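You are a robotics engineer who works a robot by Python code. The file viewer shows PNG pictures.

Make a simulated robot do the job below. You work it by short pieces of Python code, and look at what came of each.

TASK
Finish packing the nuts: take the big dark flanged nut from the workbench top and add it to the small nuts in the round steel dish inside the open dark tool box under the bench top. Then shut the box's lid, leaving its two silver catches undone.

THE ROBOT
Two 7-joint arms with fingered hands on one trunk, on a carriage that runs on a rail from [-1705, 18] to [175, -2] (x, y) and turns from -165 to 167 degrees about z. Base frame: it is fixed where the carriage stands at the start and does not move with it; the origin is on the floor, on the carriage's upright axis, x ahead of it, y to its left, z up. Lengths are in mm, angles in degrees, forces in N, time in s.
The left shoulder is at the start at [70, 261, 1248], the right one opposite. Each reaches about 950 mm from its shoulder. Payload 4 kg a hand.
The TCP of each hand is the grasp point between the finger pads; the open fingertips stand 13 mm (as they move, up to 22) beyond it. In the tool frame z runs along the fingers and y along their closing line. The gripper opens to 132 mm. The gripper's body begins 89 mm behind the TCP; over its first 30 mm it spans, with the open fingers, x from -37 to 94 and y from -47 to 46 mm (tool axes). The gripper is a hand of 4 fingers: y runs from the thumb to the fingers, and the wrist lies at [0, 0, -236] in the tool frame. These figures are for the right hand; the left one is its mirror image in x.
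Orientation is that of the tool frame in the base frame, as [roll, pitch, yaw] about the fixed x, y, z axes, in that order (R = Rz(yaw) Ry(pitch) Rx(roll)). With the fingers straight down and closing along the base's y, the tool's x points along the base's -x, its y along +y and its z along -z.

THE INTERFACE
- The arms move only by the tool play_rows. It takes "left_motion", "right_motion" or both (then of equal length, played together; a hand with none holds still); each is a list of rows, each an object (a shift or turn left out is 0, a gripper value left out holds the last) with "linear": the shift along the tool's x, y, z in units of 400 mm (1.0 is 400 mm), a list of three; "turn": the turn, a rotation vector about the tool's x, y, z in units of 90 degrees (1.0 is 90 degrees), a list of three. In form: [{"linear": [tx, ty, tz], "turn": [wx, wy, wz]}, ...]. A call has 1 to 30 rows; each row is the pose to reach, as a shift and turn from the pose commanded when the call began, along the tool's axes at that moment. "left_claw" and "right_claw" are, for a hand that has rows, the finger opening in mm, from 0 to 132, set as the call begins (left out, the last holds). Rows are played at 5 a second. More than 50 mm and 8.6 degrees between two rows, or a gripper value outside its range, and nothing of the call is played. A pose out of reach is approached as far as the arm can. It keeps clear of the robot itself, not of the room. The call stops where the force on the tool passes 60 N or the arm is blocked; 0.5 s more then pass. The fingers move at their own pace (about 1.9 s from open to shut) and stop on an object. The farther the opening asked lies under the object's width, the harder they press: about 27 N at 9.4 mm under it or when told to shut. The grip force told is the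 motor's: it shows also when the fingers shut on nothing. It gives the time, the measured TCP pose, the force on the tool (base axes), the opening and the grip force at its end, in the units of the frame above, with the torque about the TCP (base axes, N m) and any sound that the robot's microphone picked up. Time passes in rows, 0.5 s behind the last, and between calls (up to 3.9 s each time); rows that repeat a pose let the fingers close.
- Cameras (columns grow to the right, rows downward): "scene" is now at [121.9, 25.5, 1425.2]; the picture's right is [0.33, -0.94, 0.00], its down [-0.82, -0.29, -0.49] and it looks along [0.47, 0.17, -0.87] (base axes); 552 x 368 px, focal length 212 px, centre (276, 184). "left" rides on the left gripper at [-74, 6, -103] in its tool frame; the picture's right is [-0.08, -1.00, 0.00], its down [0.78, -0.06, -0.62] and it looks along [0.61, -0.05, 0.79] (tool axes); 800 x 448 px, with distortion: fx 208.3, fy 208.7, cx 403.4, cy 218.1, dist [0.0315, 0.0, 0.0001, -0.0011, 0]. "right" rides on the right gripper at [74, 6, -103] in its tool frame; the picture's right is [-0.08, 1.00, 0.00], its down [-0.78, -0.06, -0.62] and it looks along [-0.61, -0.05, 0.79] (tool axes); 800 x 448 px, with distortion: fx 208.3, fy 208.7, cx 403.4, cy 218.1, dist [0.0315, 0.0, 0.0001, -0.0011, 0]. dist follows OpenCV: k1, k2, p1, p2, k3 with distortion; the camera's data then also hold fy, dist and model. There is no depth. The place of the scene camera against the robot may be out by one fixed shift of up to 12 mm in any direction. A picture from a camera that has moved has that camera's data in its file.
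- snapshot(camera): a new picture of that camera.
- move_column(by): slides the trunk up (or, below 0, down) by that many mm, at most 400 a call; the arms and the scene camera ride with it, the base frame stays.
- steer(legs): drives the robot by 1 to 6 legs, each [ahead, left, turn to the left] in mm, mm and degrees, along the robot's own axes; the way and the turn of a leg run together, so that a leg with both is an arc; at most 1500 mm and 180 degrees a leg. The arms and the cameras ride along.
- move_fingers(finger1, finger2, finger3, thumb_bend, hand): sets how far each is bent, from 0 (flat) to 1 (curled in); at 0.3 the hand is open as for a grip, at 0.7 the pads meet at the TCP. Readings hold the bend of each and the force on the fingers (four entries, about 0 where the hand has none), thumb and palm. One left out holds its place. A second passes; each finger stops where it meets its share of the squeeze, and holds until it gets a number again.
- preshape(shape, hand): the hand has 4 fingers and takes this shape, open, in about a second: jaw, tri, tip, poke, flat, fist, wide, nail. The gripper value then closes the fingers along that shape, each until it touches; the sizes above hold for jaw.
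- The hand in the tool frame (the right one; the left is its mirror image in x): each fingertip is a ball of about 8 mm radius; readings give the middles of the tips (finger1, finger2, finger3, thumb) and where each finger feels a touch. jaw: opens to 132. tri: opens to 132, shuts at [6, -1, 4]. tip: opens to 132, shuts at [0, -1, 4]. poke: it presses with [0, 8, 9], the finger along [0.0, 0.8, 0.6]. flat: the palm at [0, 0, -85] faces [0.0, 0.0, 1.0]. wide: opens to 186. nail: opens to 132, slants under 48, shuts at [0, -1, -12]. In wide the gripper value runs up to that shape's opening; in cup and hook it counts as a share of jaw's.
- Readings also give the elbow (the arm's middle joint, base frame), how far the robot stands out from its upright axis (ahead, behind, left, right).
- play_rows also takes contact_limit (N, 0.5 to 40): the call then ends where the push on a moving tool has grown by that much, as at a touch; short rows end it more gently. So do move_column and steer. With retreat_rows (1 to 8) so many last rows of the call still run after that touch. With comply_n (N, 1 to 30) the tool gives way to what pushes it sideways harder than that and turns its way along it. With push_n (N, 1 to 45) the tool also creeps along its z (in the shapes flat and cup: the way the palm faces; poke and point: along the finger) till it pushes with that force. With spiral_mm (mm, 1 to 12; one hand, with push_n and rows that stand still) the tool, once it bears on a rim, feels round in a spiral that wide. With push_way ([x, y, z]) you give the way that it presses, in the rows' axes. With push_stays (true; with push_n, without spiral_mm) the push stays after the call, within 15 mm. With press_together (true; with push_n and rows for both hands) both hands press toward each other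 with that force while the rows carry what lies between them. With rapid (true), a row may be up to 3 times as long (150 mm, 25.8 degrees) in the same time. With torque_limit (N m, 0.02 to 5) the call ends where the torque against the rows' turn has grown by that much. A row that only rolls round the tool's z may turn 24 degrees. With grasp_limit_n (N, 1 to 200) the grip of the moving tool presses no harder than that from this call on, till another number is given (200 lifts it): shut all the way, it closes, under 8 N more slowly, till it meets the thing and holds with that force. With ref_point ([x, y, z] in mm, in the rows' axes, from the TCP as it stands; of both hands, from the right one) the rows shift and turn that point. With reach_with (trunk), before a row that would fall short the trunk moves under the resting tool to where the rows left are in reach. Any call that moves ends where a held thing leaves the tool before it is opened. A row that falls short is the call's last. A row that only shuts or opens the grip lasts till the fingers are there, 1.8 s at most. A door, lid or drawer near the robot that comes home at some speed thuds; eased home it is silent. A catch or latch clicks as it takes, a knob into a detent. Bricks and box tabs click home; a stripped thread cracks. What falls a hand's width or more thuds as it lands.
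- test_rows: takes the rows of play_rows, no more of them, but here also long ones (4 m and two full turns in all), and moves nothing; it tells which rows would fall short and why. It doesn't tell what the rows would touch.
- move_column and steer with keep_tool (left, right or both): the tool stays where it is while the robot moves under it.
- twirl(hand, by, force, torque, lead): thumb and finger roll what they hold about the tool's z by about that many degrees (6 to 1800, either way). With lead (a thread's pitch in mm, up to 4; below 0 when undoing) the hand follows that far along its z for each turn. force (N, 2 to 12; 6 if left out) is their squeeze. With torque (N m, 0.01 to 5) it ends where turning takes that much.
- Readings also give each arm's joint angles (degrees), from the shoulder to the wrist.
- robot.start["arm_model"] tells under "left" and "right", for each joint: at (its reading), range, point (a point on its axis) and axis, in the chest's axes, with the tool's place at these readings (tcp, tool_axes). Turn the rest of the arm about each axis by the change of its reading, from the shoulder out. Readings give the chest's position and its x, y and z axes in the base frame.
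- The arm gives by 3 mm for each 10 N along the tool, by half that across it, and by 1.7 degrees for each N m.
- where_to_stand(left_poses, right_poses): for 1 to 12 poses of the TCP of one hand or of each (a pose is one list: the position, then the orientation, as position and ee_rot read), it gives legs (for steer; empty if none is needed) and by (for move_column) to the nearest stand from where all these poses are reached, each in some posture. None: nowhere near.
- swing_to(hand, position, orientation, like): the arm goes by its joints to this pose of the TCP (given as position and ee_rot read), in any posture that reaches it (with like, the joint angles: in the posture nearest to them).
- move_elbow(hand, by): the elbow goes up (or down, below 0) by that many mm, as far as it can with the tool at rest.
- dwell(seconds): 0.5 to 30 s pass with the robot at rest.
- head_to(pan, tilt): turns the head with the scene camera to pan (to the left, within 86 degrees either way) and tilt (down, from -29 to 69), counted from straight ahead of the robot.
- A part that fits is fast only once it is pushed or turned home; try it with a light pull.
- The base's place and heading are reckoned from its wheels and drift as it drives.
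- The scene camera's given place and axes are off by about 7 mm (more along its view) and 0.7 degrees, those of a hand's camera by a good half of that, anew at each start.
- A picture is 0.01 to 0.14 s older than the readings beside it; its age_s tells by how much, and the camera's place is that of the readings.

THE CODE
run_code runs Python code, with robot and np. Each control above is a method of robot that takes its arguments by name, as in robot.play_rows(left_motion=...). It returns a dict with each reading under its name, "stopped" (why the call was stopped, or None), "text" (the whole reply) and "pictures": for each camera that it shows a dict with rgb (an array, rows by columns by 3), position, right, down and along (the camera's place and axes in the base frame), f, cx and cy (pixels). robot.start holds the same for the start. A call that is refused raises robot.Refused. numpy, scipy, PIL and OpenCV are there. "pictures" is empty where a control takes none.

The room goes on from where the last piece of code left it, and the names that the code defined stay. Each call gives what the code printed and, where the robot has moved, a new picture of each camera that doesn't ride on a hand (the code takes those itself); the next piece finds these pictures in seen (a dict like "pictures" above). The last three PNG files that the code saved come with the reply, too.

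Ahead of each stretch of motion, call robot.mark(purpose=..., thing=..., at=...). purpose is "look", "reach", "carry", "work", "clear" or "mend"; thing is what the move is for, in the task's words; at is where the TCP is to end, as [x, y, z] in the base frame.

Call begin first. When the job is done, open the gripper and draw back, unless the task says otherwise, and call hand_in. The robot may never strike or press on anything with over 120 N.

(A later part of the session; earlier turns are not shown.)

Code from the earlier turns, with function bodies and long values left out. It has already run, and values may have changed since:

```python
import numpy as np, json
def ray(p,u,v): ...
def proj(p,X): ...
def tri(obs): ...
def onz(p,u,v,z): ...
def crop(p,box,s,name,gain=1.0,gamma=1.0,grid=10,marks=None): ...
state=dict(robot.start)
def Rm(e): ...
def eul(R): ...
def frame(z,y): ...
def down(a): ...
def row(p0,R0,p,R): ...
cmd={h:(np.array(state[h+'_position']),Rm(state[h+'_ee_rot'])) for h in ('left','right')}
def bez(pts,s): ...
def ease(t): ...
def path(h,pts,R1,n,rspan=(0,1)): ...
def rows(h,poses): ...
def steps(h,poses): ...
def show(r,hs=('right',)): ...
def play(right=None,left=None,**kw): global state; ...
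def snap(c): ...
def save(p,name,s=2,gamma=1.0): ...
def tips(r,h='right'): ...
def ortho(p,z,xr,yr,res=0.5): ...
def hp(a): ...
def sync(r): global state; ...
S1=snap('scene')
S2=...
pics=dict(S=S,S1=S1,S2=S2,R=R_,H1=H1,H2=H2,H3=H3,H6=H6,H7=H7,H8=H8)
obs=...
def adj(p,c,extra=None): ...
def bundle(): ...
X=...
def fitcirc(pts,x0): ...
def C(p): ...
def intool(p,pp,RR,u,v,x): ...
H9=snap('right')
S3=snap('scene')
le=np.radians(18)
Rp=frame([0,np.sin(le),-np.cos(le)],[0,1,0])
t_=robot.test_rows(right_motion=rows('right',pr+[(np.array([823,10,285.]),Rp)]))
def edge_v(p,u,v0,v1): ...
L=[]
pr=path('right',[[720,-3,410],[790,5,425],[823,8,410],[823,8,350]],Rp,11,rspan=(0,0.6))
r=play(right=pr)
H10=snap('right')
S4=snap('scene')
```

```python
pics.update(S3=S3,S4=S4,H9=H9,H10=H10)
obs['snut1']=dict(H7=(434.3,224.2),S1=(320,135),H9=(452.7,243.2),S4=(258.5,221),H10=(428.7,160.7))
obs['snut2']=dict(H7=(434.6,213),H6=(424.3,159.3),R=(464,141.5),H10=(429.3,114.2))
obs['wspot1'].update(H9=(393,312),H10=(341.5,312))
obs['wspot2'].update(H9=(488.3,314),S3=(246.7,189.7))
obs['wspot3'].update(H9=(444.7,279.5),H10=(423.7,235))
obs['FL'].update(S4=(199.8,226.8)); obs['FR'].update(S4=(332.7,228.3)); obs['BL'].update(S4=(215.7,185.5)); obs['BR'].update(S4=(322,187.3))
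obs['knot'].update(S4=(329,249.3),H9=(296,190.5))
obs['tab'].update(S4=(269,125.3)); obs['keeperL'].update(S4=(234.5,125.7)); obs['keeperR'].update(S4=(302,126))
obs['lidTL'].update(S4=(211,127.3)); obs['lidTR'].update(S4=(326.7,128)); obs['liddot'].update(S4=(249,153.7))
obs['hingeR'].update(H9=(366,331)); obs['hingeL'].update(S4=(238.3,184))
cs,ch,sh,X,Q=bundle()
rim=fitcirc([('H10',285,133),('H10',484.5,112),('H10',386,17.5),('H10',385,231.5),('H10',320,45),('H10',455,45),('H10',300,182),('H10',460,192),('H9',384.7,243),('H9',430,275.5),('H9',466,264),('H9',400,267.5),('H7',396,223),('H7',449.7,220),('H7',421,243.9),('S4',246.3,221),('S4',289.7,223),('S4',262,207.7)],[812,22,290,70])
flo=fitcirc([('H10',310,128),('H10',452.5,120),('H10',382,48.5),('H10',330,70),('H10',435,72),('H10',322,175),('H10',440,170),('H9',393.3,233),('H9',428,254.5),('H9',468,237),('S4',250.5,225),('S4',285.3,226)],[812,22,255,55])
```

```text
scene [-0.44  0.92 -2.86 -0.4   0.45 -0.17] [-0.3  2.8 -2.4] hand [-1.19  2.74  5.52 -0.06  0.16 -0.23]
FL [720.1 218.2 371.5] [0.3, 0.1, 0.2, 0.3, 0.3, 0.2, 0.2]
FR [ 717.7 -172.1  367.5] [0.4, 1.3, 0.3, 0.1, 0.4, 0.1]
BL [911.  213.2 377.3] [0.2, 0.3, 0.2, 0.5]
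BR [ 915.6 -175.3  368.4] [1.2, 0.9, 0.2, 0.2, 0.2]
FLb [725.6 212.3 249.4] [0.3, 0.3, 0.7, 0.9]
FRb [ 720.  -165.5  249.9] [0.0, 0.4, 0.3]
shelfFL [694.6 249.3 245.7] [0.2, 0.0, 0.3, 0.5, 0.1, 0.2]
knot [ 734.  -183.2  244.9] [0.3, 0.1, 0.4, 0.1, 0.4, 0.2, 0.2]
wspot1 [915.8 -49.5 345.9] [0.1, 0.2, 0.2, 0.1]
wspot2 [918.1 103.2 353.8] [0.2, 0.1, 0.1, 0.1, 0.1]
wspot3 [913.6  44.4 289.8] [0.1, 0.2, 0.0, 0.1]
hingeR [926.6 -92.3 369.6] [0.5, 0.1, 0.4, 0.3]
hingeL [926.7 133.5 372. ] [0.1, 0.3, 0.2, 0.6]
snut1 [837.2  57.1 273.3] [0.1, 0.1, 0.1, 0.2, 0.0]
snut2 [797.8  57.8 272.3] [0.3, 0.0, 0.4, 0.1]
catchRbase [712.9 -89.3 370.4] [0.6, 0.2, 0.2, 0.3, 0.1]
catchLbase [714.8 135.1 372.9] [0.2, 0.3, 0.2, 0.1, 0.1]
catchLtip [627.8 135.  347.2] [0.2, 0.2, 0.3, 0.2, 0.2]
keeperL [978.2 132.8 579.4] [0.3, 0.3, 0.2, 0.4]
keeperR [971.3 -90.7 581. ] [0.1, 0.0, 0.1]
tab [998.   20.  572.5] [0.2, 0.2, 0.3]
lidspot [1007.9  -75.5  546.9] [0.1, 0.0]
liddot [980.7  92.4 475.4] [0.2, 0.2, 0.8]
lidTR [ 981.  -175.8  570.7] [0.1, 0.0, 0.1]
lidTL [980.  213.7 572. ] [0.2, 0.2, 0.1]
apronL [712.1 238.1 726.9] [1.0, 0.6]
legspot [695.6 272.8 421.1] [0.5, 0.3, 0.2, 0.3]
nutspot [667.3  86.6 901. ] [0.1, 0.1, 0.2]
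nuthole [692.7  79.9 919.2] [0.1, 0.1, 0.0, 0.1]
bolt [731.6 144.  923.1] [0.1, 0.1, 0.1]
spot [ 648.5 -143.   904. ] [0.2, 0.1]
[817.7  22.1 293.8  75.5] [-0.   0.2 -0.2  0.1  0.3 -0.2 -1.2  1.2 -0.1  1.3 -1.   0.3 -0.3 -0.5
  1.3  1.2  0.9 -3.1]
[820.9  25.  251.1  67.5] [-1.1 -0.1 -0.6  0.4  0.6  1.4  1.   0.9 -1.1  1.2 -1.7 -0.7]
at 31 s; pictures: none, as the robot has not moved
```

```python
zs=[342,332,321,311,303,297,293,290,287.5,285,282.5,280,277.5,275]
ps=[(np.array([822,8+4*min(1,(350-z)/40),z]),Rp) for z in zs]
r=play(right=ps,contact_limit=2); show(r)
H11=snap('right'); S5=snap('scene'); save(H11,'a.png',gamma=0.7); crop(S5,(220,150,330,245),10,'b.png',gamma=0.7)
```

```text
t 34.5 stopped stopped in row 12 (right hand): the force on the tool changed by as much as was asked; the commanded pose now lies on the row's line, as far along as the tool got
  right position [822.6, 11.7, 285.7]
  right ee_rot [162.1, 0.0, 179.9]
  right force [-1.1, -0.3, -0.4]
  right wrist_torque [0.0, 0.0, 0.0]
  right grip_width 20.8
  right grip_force 10.3
  right finger forces [0.1, 8.9, 0.0, 0.0, 9.6, 0.0]
  right fingertips [[23.3, 77.4, 4.0], [0.5, 18.3, 5.2], [-23.1, 78.0, 2.9], [0.5, -18.0, 2.7]]
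  right joint angles [73.6, 9.2, -80.5, 68.9, 82.2, -75.1, -32.9]
  right elbow [570.7, -291.3, 530.0]
 * right_touch [None, [-0.1, 13.3, 5.8], None, [-0.6, -11.1, 3.6]]
 * right joints allow a turn about the tool's z of [210.0, -140.0]
 * stopped in row 12 (right hand) the force on the tool changed by as much as was asked; the commanded pose now lies on the row's line, as far along as the tool got
  chest [140.4, -1.6, 629.4] base [141.2, -3.2, 0.1]
at 34 s; pictures: scene, a.png, b.png
```

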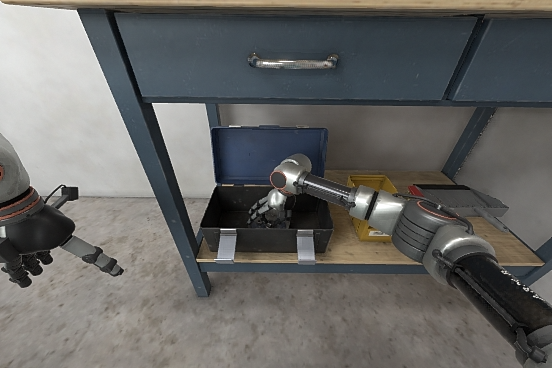

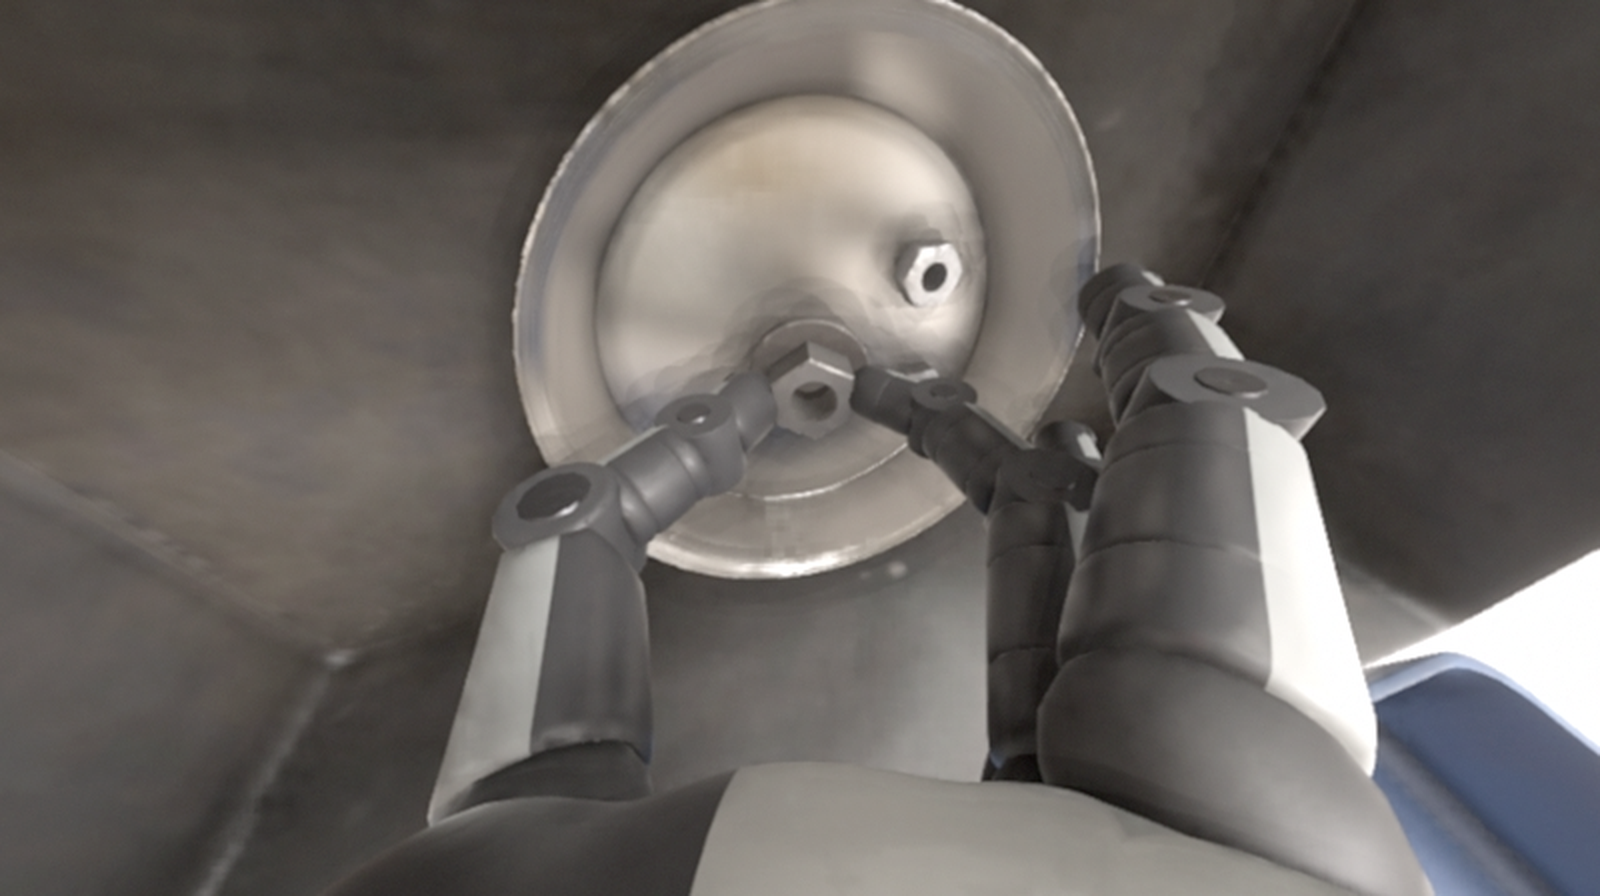

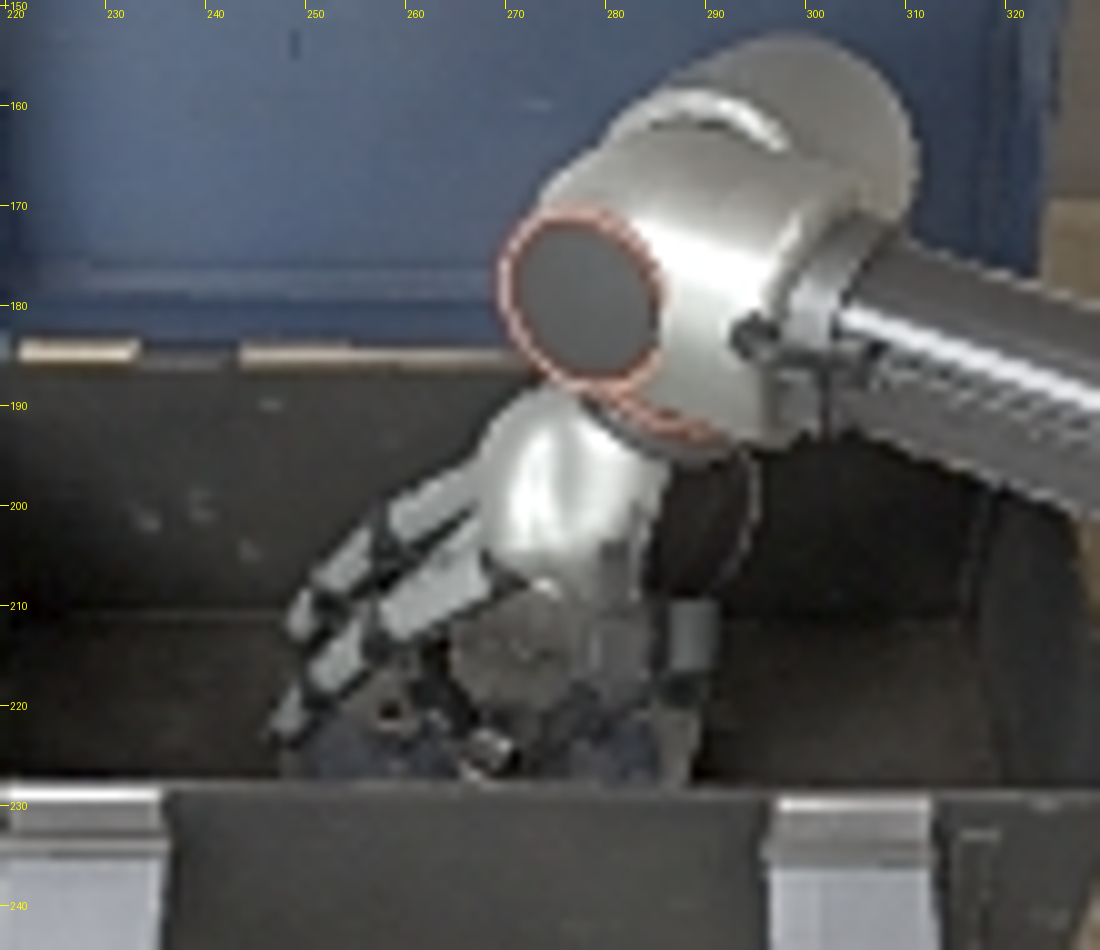

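```python
robot.mark(purpose='clear',thing='big dark flanged nut',at=[820,10,385])
p0,R0=cmd['right']
r=play(right=[(p0,R0)],right_claw=38); show(r)
pr=path('right',[[822,10,340],[820,10,385]],R0,6)
r=play(right=pr); show(r)
H12=snap('right'); S6=snap('scene'); save(H12,'a.png',gamma=0.7); crop(S6,(190,115,345,275),8,'b.png',gamma=0.7)
```

```text
t 36.0 stopped None
  right position [823.9, 11.9, 286.5]
  right ee_rot [162.1, 0.0, 179.9]
  right force [-0.4, 1.7, 2.4]
  right wrist_torque [-0.02, -0.04, 0.01]
  right grip_width 37.7
  right grip_force 0.0
  right finger forces [0.1, 0.0, 0.0, 0.0, 2.5, 0.1]
  right fingertips [[23.9, 100.6, -10.6], [0.3, 27.2, 4.5], [-22.9, 101.1, -11.2], [-0.2, -27.0, 2.9]]
  right joint angles [73.6, 9.4, -80.5, 69.3, 82.1, -75.2, -32.7]
  right elbow [569.4, -296.1, 529.1]
 * left_mean force [-0.07, 0.11, 0.07]
 * right_mean force [0.0, 0.52, 0.81]
 * right_touch [None, None, None, [-0.6, -29.6, 14.0]]
 * right joints allow a turn about the tool's z of [210.0, -140.0]
  chest [140.3, -1.5, 629.5] base [141.2, -3.1, 0.1]
t 37.7 stopped None
  right position [820.3, 11.4, 383.9]
  right ee_rot [162.1, 0.0, 179.9]
  right force [-0.8, 0.1, 0.5]
  right wrist_torque [-0.01, -0.04, -0.02]
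  right grip_width 39.0
  right grip_force 0.1
  right finger forces [0.0, 0.0, 0.0, 0.0, 0.0, 0.1]
  right fingertips [[22.4, 102.2, -11.5], [0.3, 27.2, 4.5], [-22.6, 103.0, -12.2], [0.2, -29.2, 3.8]]
  right joint angles [80.2, 10.8, -75.7, 73.8, 85.9, -83.3, -29.0]
  right elbow [580.0, -301.9, 573.3]
 * right joints allow a turn about the tool's z of [200.0, -140.0]
  chest [140.4, -1.5, 629.4] base [141.2, -3.2, 0.1]
at 38 s; pictures: scene, a.png, b.png
```

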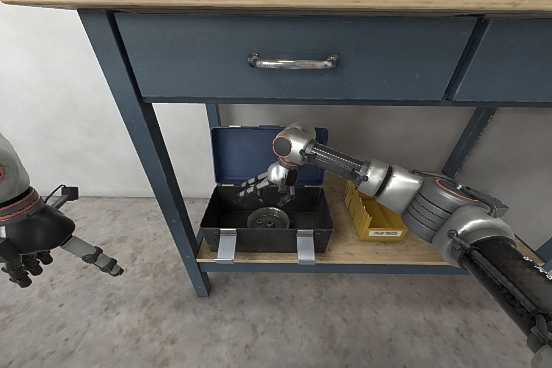

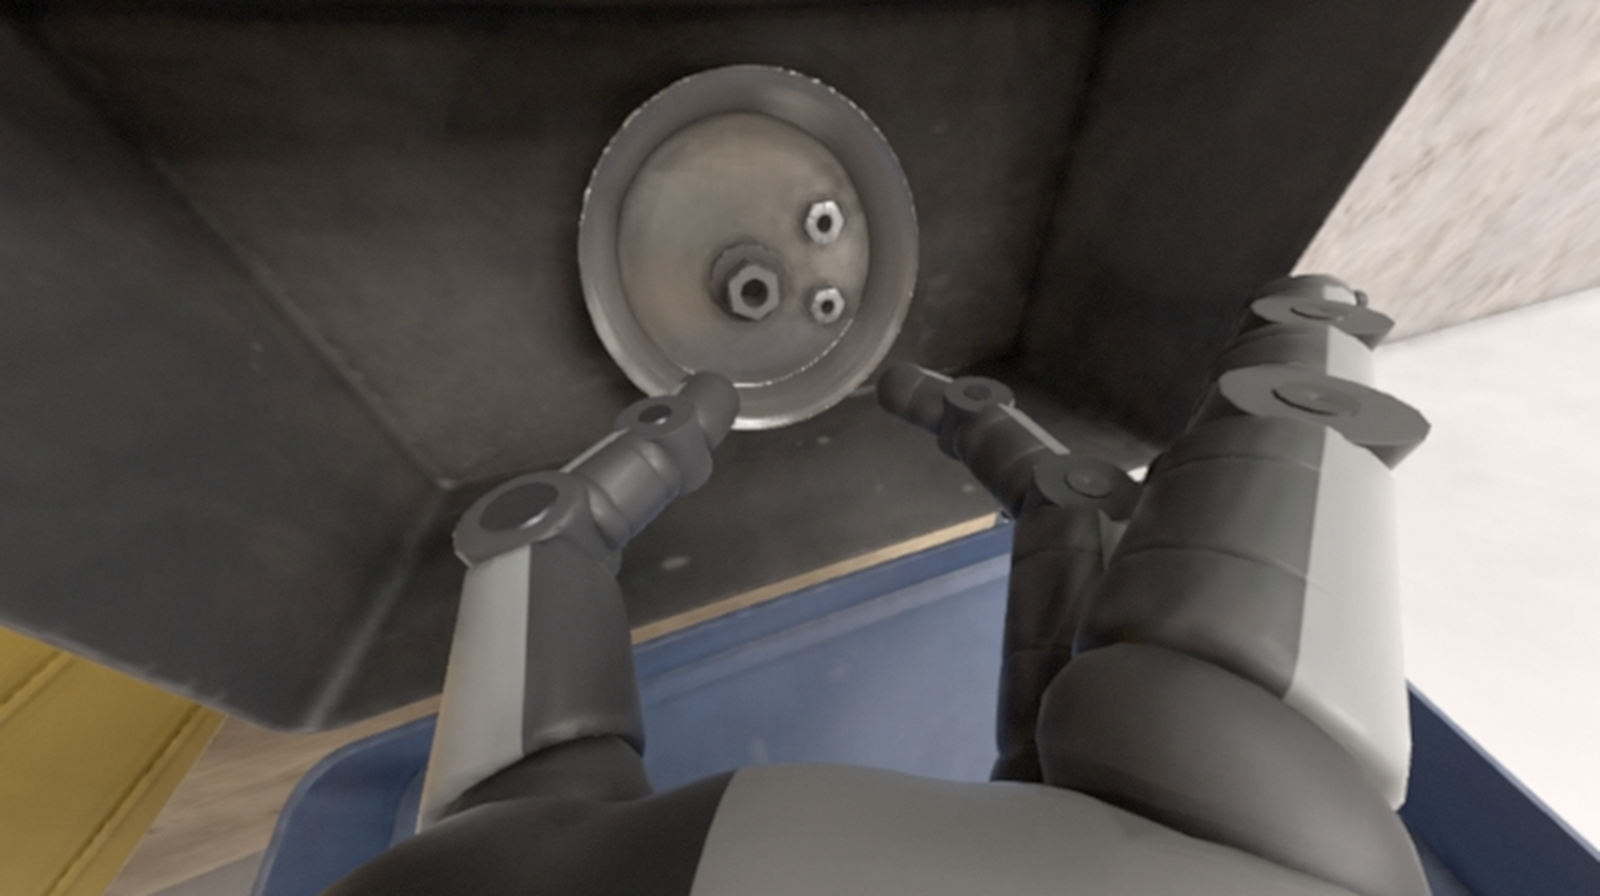

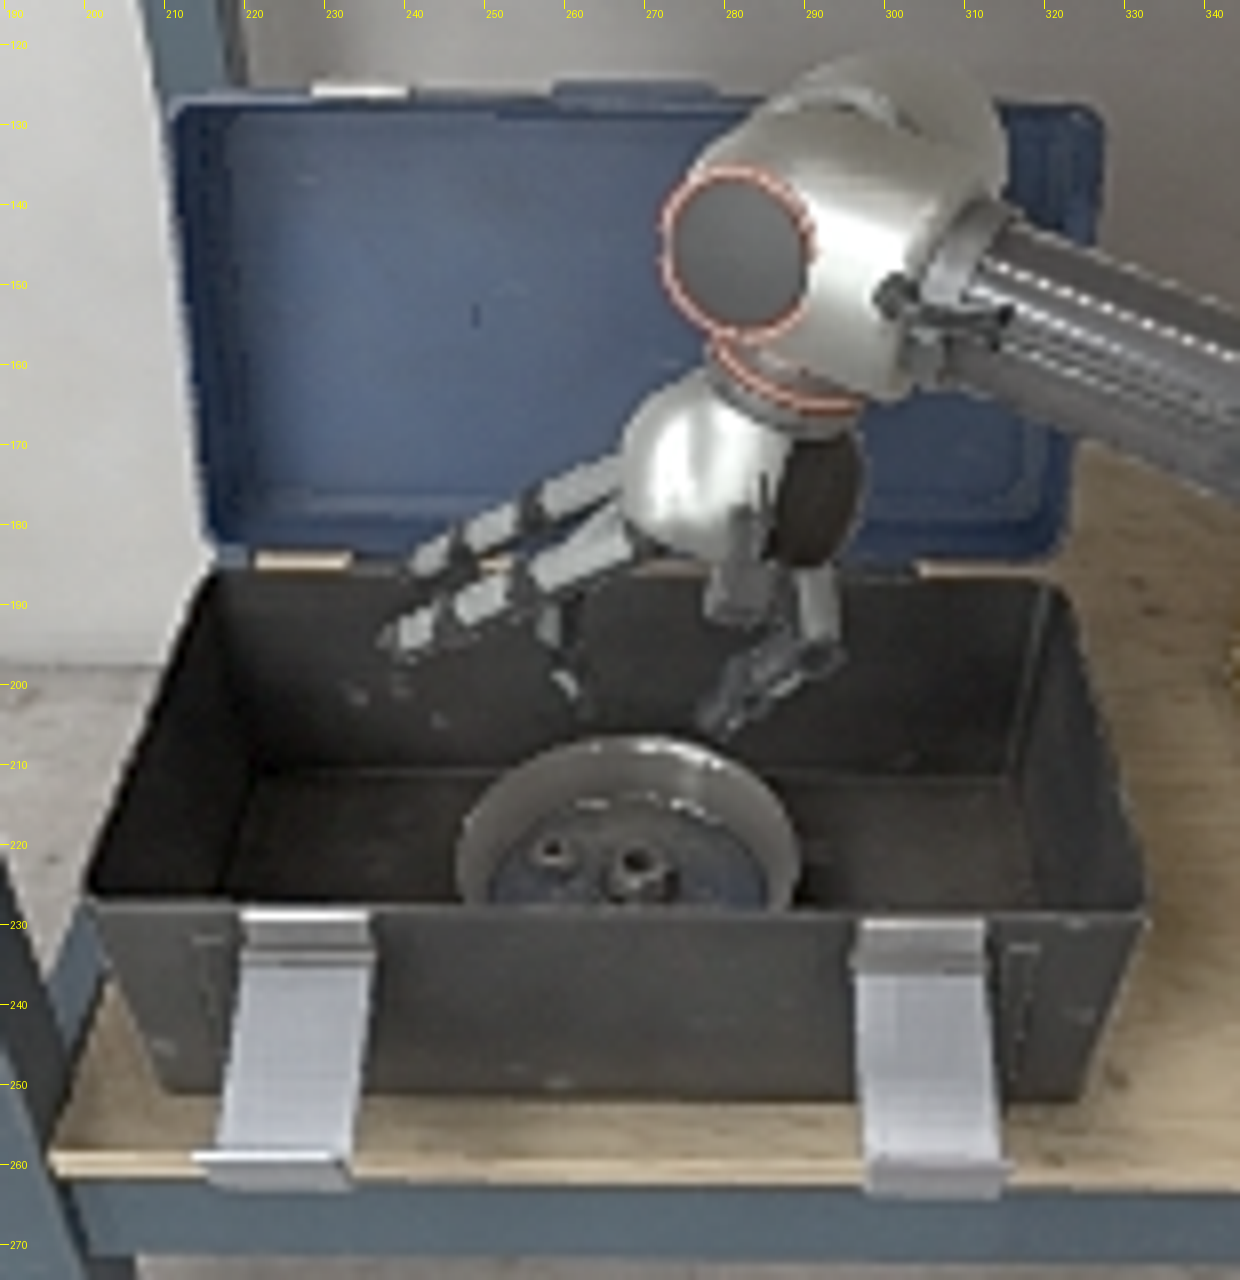

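```python
HG=np.array([926.6,370.8])
def lidpt(phi,s,h,y=20):
    f=np.radians(phi); q=HG+s*np.array([-np.cos(f),np.sin(f)])+h*np.array([np.sin(f),np.cos(f)]); return np.array([q[0],y,q[1]])
def lidco(phi,p):
    f=np.radians(phi); d=np.array([p[0],p[2]])-HG; return np.array([d@[-np.cos(f),np.sin(f)],d@[np.sin(f),np.cos(f)]])
def Rl(al): a=np.radians(al); return frame([np.cos(a),0,np.sin(a)],[0,0,1])
pre=lidpt(105,209,-40,15); print(pre)
pr=path('right',[[860,12,430],[890,15,540],pre],Rl(-10),20,rspan=(0,0.9))
print(steps('right',pr))
hp_=np.array([[0,-30,4],[0,30,5],[23,102,-11],[-23,102,-11],[94,6,-100],[0,-55,-45]])
for p,R in pr:
    W=p-236*R[:,2]; pts=[p+R@q for q in hp_]
    print(p.round(),'wrist',W.round(),'max h',round(max(lidco(105,q)[1] for q in pts)),'min z',round(min(q[2] for q in pts)))
arc=[(lidpt(f,207,12,15),Rl(al)) for f,al in ((105,-10),(90,-5),(75,0),(55,0),(35,-5),(15,-10))]+[(np.array([705,15,415.]),Rl(-10)),(np.array([620,15,440.]),Rl(-10))]
t_=robot.test_rows(right_motion=rows('right',pr+arc)); print(t_['text'])
```

```text
[942.05614737  15.         583.0312595 ]
(np.float64(15.597393873535456), np.float64(7.803877103105588))
[821.  10. 386.] wrist [819. -64. 610.] max h -94 min z 373
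[824.  10. 390.] wrist [815. -68. 612.] max h -91 min z 376
[829.  10. 396.] wrist [809. -74. 616.] max h -85 min z 381
[835.  11. 405.] wrist [799. -81. 620.] max h -79 min z 389
[842.  11. 417.] wrist [785. -88. 624.] max h -73 min z 400
[850.  12. 431.] wrist [770. -93. 627.] max h -67 min z 411
[857.  12. 445.] wrist [754. -95. 628.] max h -64 min z 424
[864.  13. 459.] wrist [739. -94. 628.] max h -61 min z 436
[871.  13. 473.] wrist [725. -89. 627.] max h -60 min z 448
[877.  13. 487.] wrist [712. -82. 625.] max h -60 min z 461
[884.  14. 500.] wrist [702. -72. 623.] max h -61 min z 474
[892.  14. 514.] wrist [693. -59. 620.] max h -63 min z 486
[899.  14. 528.] wrist [688. -43. 617.] max h -60 min z 495
[907.  15. 541.] wrist [686. -26. 613.] max h -57 min z 503
[916.  15. 554.] wrist [688.  -6. 610.] max h -53 min z 512
[925.  15. 565.] wrist [692.  13. 608.] max h -46 min z 519
[932.  15. 573.] wrist [699.  15. 614.] max h -41 min z 527
[937.  15. 579.] wrist [705.  15. 620.] max h -37 min z 533
[941.  15. 582.] wrist [708.  15. 623.] max h -34 min z 536
[942.  15. 583.] wrist [710.  15. 624.] max h -33 min z 537
every row is in reach
right fingertips at the last pose, as now bent (base frame): [[625.0, 37.0, 541.0], [629.0, 14.0, 464.0], [626.0, -9.0, 542.0], [618.0, 14.0, 409.0]]
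at 38 s; pictures: scene
```

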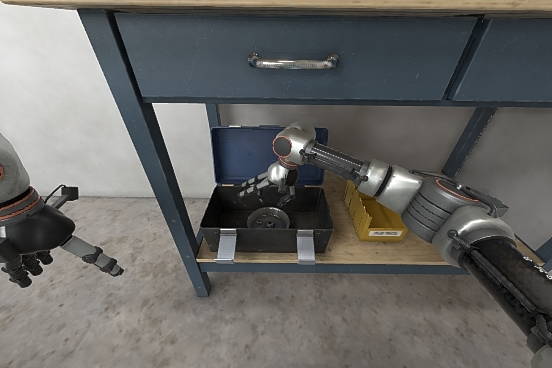

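```python
robot.mark(purpose='reach',thing="tool box's lid",at=lidpt(105,207,12,15).round().tolist())
r=play(right=pr); show(r)
H13=snap('right'); S7=snap('scene'); save(H13,'a.png',gamma=0.8); crop(S7,(190,85,365,215),7,'b.png',gamma=0.7)
crop(H13,(330,70,500,240),7,'c.png',gamma=0.8)
```

```text
t 42.2 stopped None
  right position [941.4, 14.6, 582.6]
  right ee_rot [99.8, -0.1, 90.1]
  right force [-0.5, 0.3, 0.3]
  right wrist_torque [0.01, 0.02, -0.01]
  right grip_width 39.0
  right grip_force 0.0
  right finger forces [0.0, 0.1, 0.0, 0.0, 0.0, 0.1]
  right fingertips [[22.4, 102.2, -11.5], [0.3, 27.2, 4.5], [-22.6, 103.0, -12.2], [0.2, -29.2, 3.8]]
  right joint angles [67.1, 3.8, -68.8, 81.1, -11.3, -72.9, 71.8]
  right elbow [557.9, -257.8, 492.6]
 * right joints allow a turn about the tool's z of [120.0, -310.0]
  chest [140.4, -1.5, 629.4] base [141.2, -3.1, 0.1]
at 42 s; pictures: scene, a.png, b.png, c.png
```

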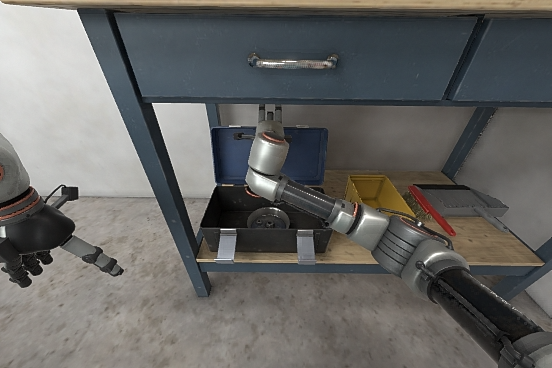

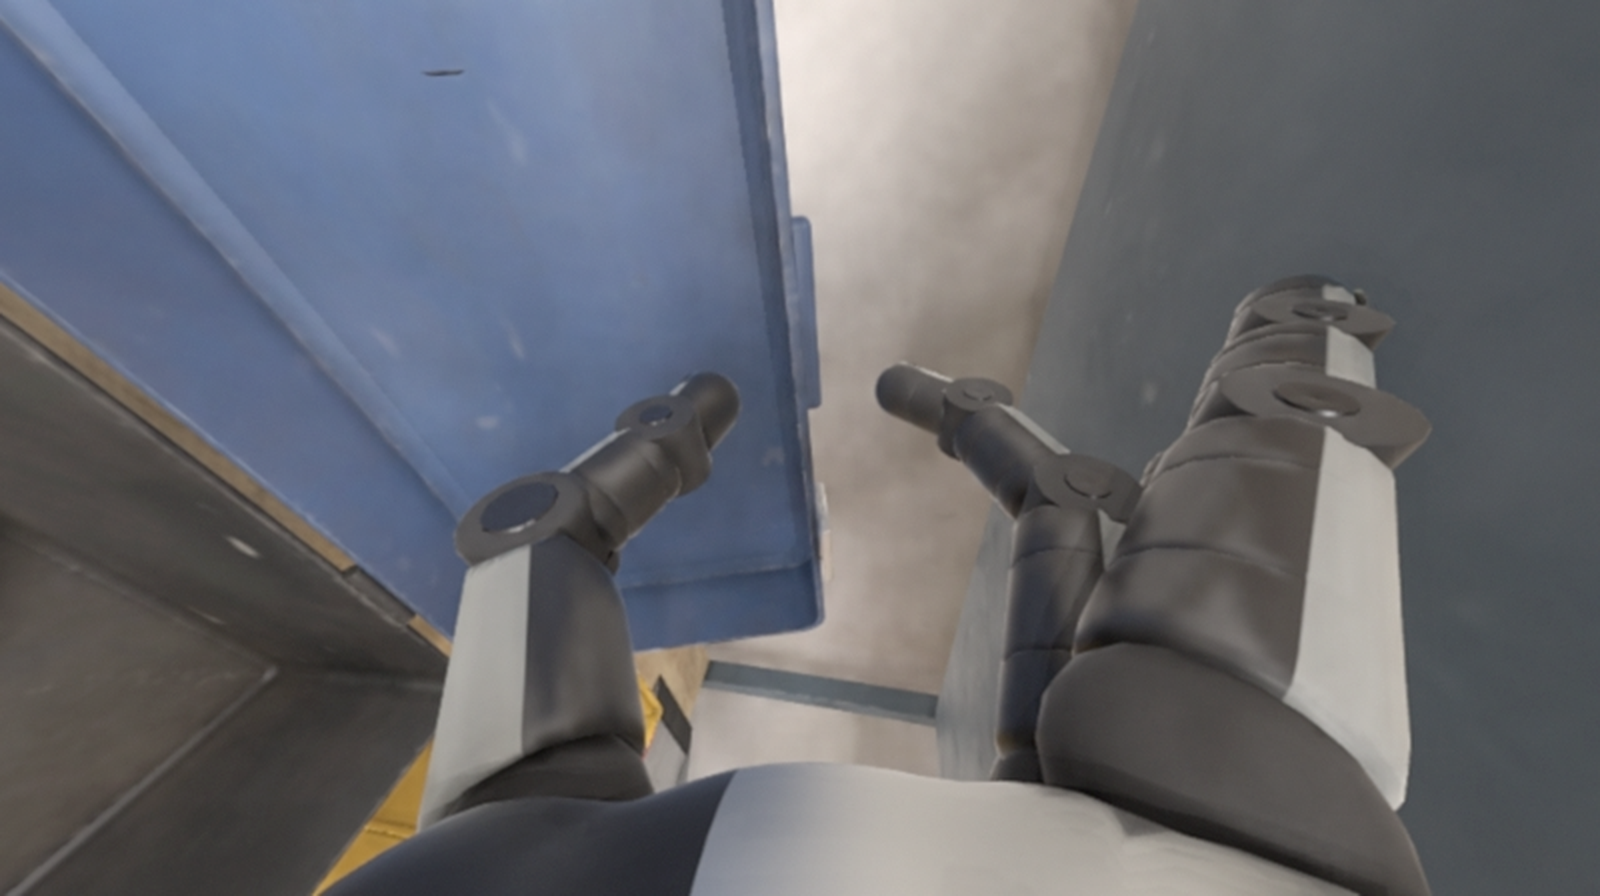

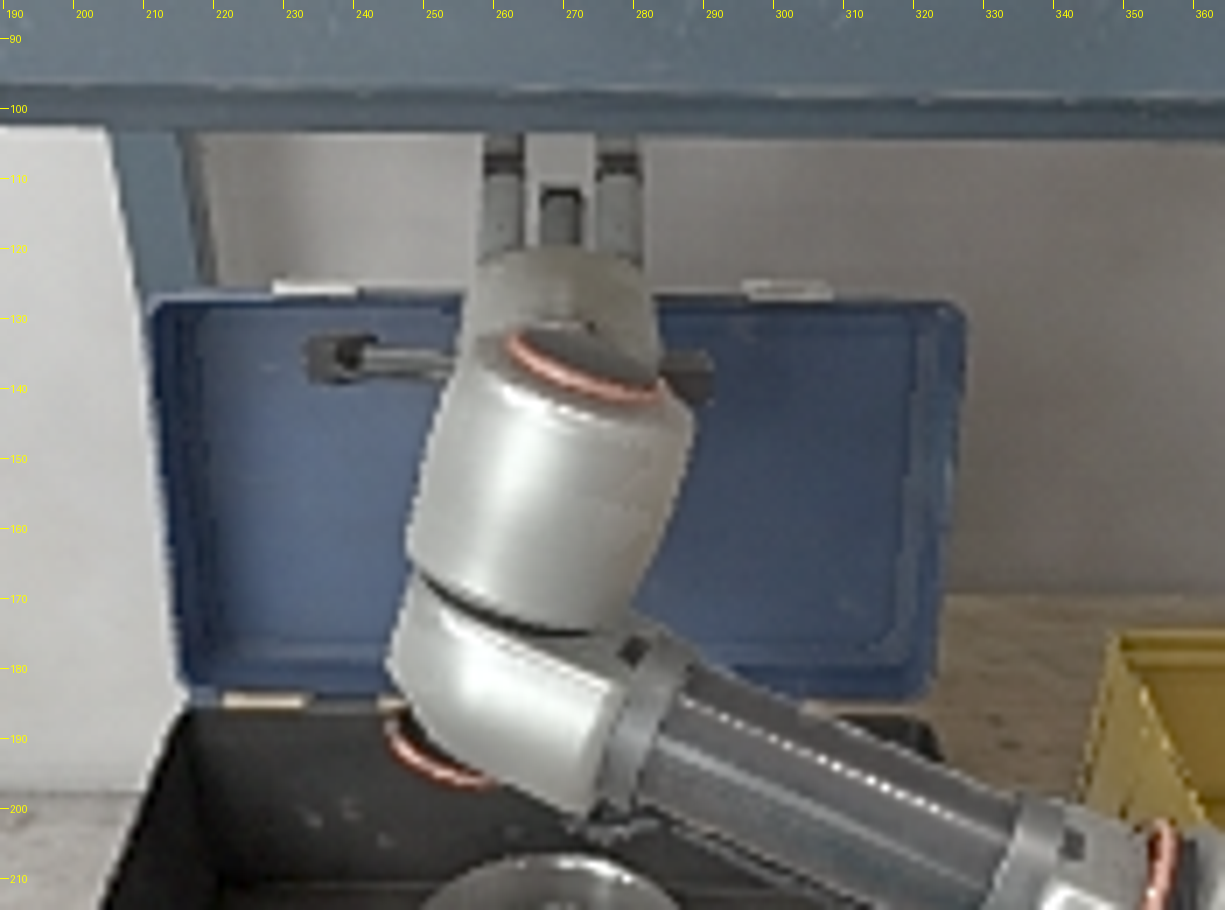

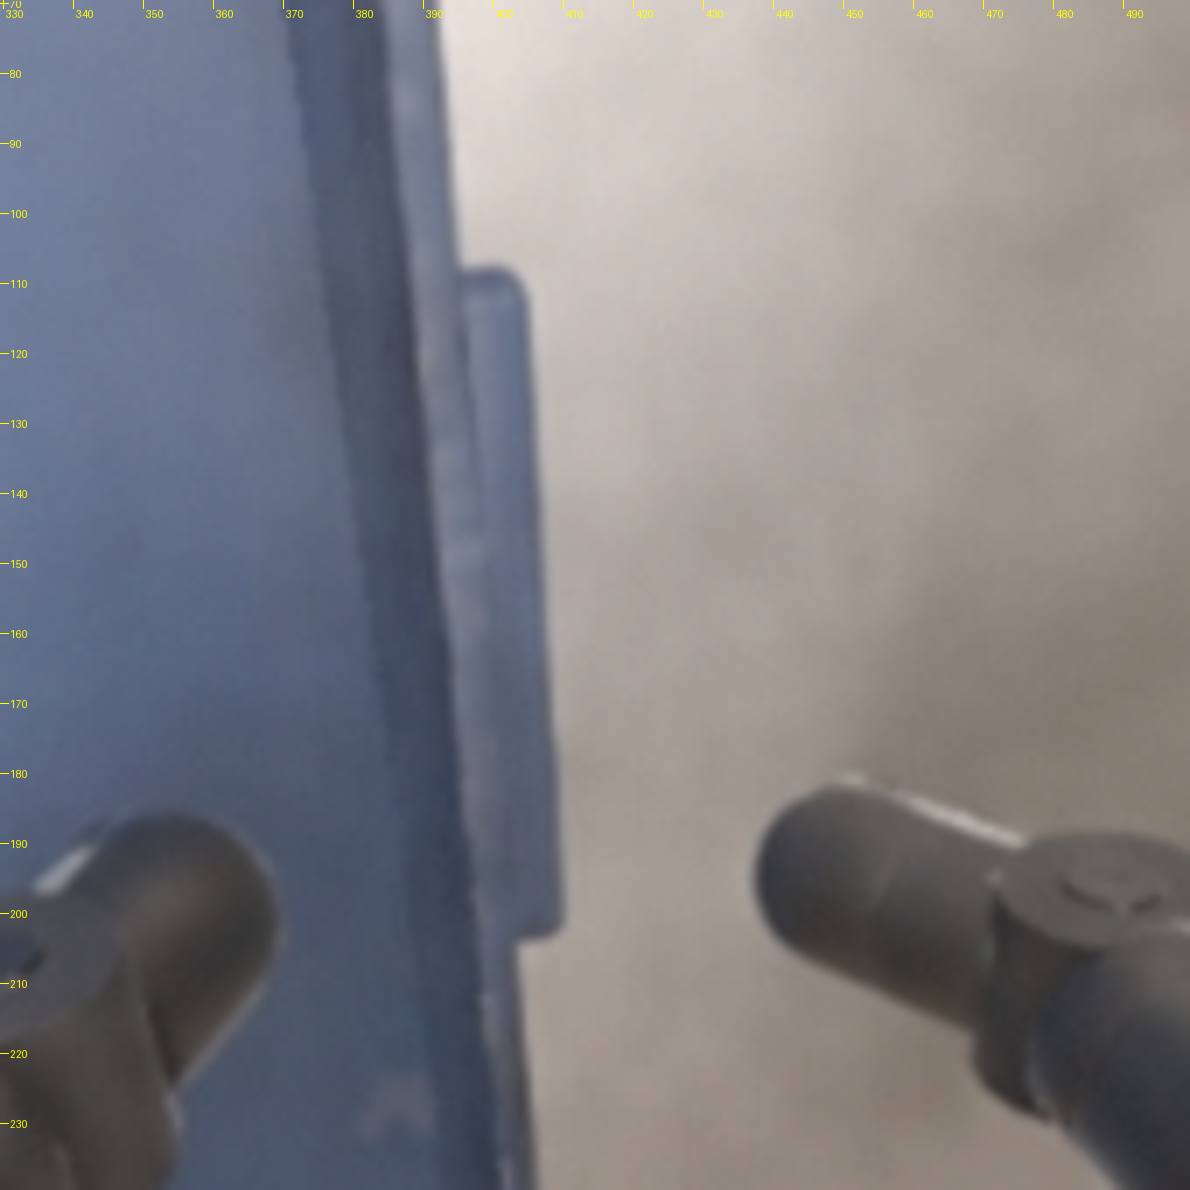

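```python
pics.update(H13=H13,H12=H12,S6=S6)
obs['tabL']=dict(H13=(401,112),H7=(448.8,365.7),S4=(258.5,125.3),S2=(261.5,112.3))
obs['tabR']=dict(H13=(407,203.3),H7=(417.5,366.2),S4=(279.5,125.5),S2=(279.5,112.3))
obs['lidspot'].update(H13=(386,228))
obs['liddot'].update(H13=(221.5,36))
obs['lidTR'].update(H13=(410,311.5))
obs['wspot1'].update(H13=(121,273),H12=(337.5,281.5))
obs['hingeR'].update(H13=(190,298))
obs.pop('tab')
cs,ch,sh,X,Q=bundle()
for n in ('tabL','tabR','lidspot','liddot','lidTL','lidTR','keeperL','keeperR','hingeL','hingeR'): print(n,lidco(105,X[n]).round(1),X[n][1].round(1))
crop(H13,(300,230,440,335),10,'a.png',gamma=0.8)
crop(H13,(140,240,260,345),10,'b.png',gamma=0.7)
```

```text
scene [ 0.05  1.74 -2.57 -0.44  0.32 -0.28] [ 1.6  2.8 -3.7] hand [-0.91  2.49  8.31 -0.04  0.27 -0.38]
FL [720.6 219.3 369. ] [0.3, 0.1, 0.2, 0.3, 0.3, 0.2, 0.2]
FR [ 719.4 -171.   365.1] [0.4, 1.2, 0.3, 0.1, 0.4, 0.1]
BL [912.  215.  374.5] [0.2, 0.3, 0.2, 0.4]
BR [ 917.  -173.5  366. ] [1.2, 0.9, 0.2, 0.2, 0.2]
FLb [726.2 213.5 246.9] [0.3, 0.3, 0.7, 0.9]
FRb [ 721.3 -164.2  247.9] [0.1, 0.4, 0.3]
shelfFL [695.1 250.4 243.2] [0.2, 0.1, 0.3, 0.5, 0.1, 0.1]
knot [ 735.8 -182.   242.4] [0.3, 0.1, 0.4, 0.1, 0.4, 0.2, 0.2]
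wspot1 [918.6 -48.  342.5] [0.1, 0.2, 0.2, 0.2, 0.0, 0.0]
wspot2 [918.8 104.7 351.3] [0.1, 0.1, 0.1, 0.1, 0.1]
wspot3 [914.9  46.1 287.2] [0.1, 0.2, 0.1, 0.0]
hingeR [923.4 -89.5 368.9] [0.6, 0.3, 0.7, 0.3, 0.1]
hingeL [928.2 135.4 368.8] [0.1, 0.2, 0.1, 0.6]
snut1 [838.4  58.6 270.6] [0.2, 0.1, 0.1, 0.2, 0.0]
snut2 [799.   59.2 269.5] [0.3, 0.0, 0.4, 0.1]
catchRbase [714.3 -88.1 368.1] [0.5, 0.2, 0.2, 0.3, 0.1]
catchLbase [715.5 136.2 370.6] [0.2, 0.3, 0.1, 0.2, 0.1]
catchLtip [628.6 135.8 344.8] [0.2, 0.3, 0.3, 0.2, 0.2]
keeperL [980.3 134.9 576.4] [0.3, 0.3, 0.2, 0.4]
keeperR [971.9 -88.7 578.6] [0.1, 0.1, 0.1]
lidspot [1024.5  -75.3  539. ] [0.1, 0.2, 0.0]
liddot [997.1  96.7 464.6] [0.4, 0.3, 0.8, 0.0]
lidTR [ 978.6 -172.7  569.5] [0.1, 0.2, 0.2, 0.1]
lidTL [981.9 215.9 568.9] [0.2, 0.2, 0.1]
apronL [713.5 239.5 724.3] [1.0, 0.6]
legspot [696.  273.8 418.7] [0.5, 0.3, 0.2, 0.3]
nutspot [667.5  87.  900.8] [0.1, 0.0, 0.4]
nuthole [692.7  80.6 918.2] [0.1, 0.1, 0.0, 0.1]
bolt [731.  144.4 921.9] [0.1, 0.1, 0.1]
spot [ 649.8 -142.3  902.1] [0.1, 0.1]
tabL [985.   55.7 574.5] [0.1, 0.2, 0.2, 0.3]
tabR [987.2 -13.1 573.8] [0.0, 0.4, 0.5, 0.2]
tabL [211.9   3.7] 55.7
tabR [211.7   6. ] -13.1
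lidspot [187.8  51.1] -75.3
liddot [108.8  43.9] 96.7
lidTL [205.6   2.1] 215.9
lidTR [205.4  -1.2] -172.7
keeperL [212.4  -1.3] 134.9
keeperR [212.4 -10.1] -88.7
hingeL [-1.5  2. ] 135.4
hingeR [-2.6 -2.6] -89.5
at 42 s; pictures: a.png, b.png
```

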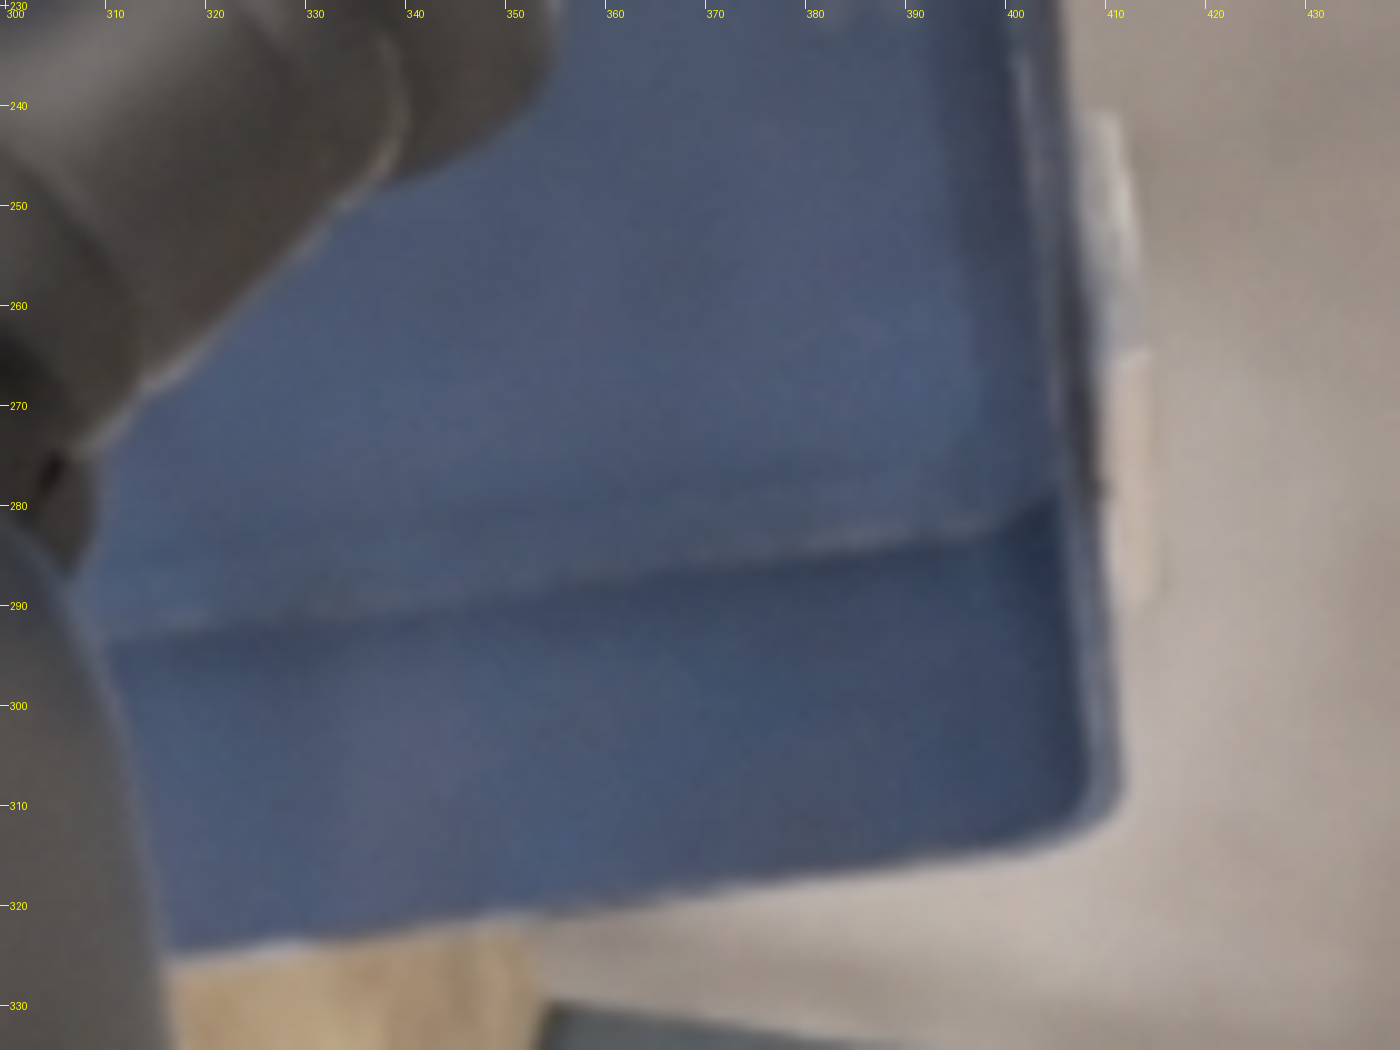

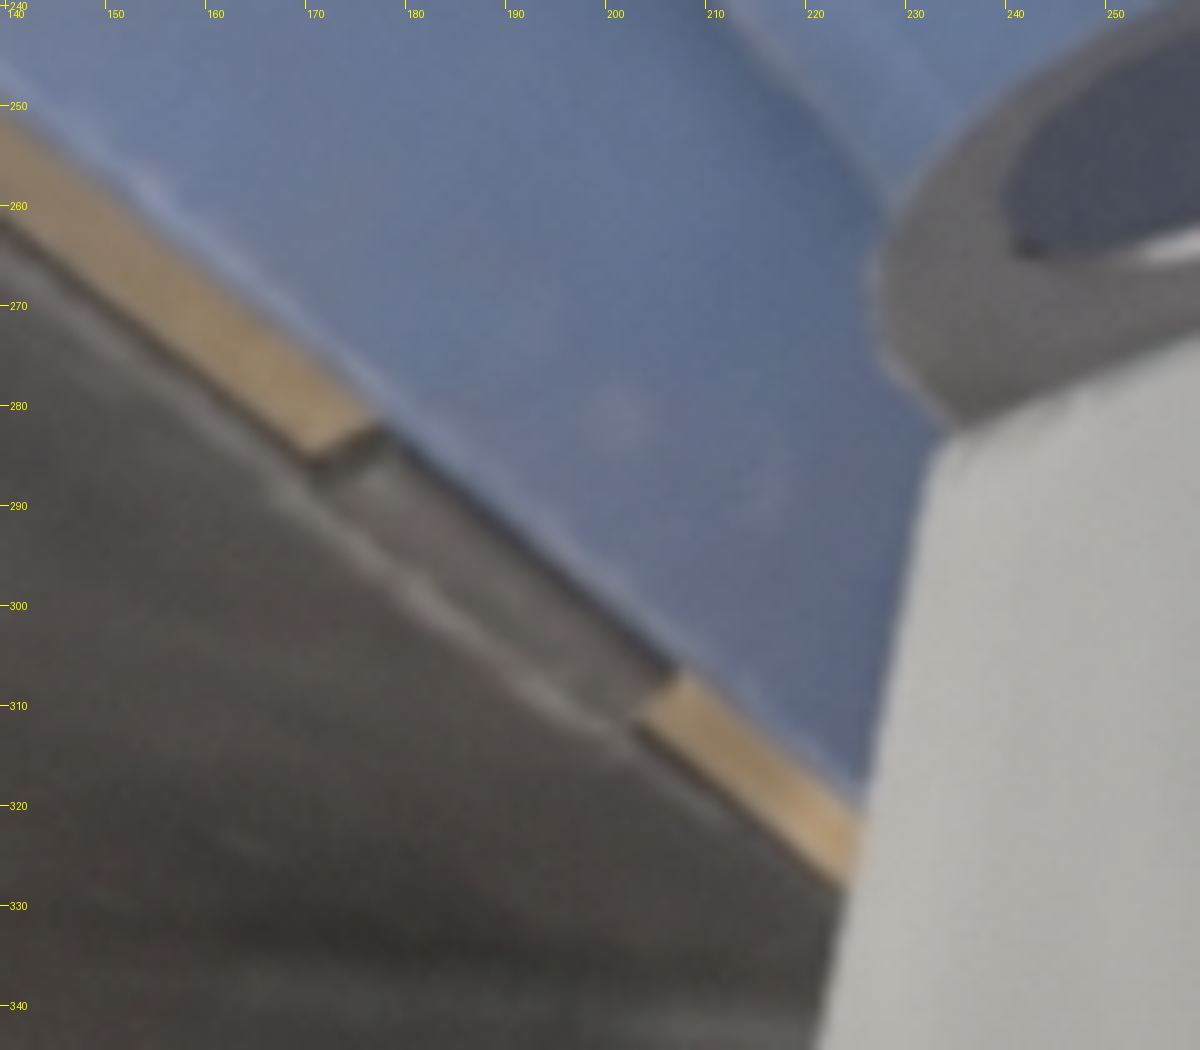

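```python
HG=np.array([925.5,369.0]); PH=104.7
def onh(p,u,v,phi,h):
    o,d=ray(C(p),u,v); a=lidco(phi,o); b=lidco(phi,o+d)-a; t=(h-a[1])/b[1]; q=o+d*t; return np.r_[lidco(phi,q)[0],q[1]].round(1)
print('rim inner',onh(H13,391.5,150,PH,0),onh(H13,400.3,225,PH,0),'outer',onh(H13,398.3,150,PH,0),onh(H13,405.3,225,PH,0),onh(H13,393,80,PH,0),'tab',onh(H13,406.7,150,PH,4))
for n in ('tabL','tabR','lidTL','lidTR'): print(n,lidco(PH,X[n]).round(1))
print('now',lidco(PH,state['right_position']),lidco(PH,cmd['right'][0]))
g=lidpt(PH,209.5,11,9)
pr=path('right',[g],Rl(-10),6)
r=play(right=pr); show(r); print(lidco(PH,r['right_position']))
H14=snap('right'); save(H14,'a.png',gamma=0.8); crop(H14,(320,100,490,290),6,'c.png',gamma=0.8)
```

```text
rim inner [205.1  35.5] [205.8 -28.8] outer [209.5  35. ] [210.  -29.4] [209.9  72.9] tab [215.3  33. ]
tabL [213.9   5.4]
tabR [213.7   7.7]
lidTL [207.6   3.8]
lidTR [207.5   0.5]
now [210.64314331 -38.82313969] [211.22678933 -38.29790502]
t 43.9 stopped None
  right position [989.3, 9.2, 568.9]
  right ee_rot [99.8, -0.1, 90.1]
  right force [0.4, 0.2, -0.5]
  right wrist_torque [0.0, 0.0, 0.0]
  right grip_width 39.0
  right grip_force 0.0
  right finger forces [0.0, 0.0, 0.1, 0.0, 0.1, 0.1]
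  right fingertips [[22.4, 102.2, -11.5], [0.3, 27.2, 4.5], [-22.6, 103.0, -12.2], [0.2, -29.2, 3.8]]
  right joint angles [68.9, 2.1, -69.6, 69.4, -11.0, -63.8, 74.2]
  right elbow [562.3, -245.6, 504.2]
 * right joints allow a turn about the tool's z of [120.0, -300.0]
  chest [141.0, -1.9, 629.7] base [141.2, -3.2, 0.1]
[209.54658064  10.9854695 ]
at 44 s; pictures: scene, a.png, c.png
```

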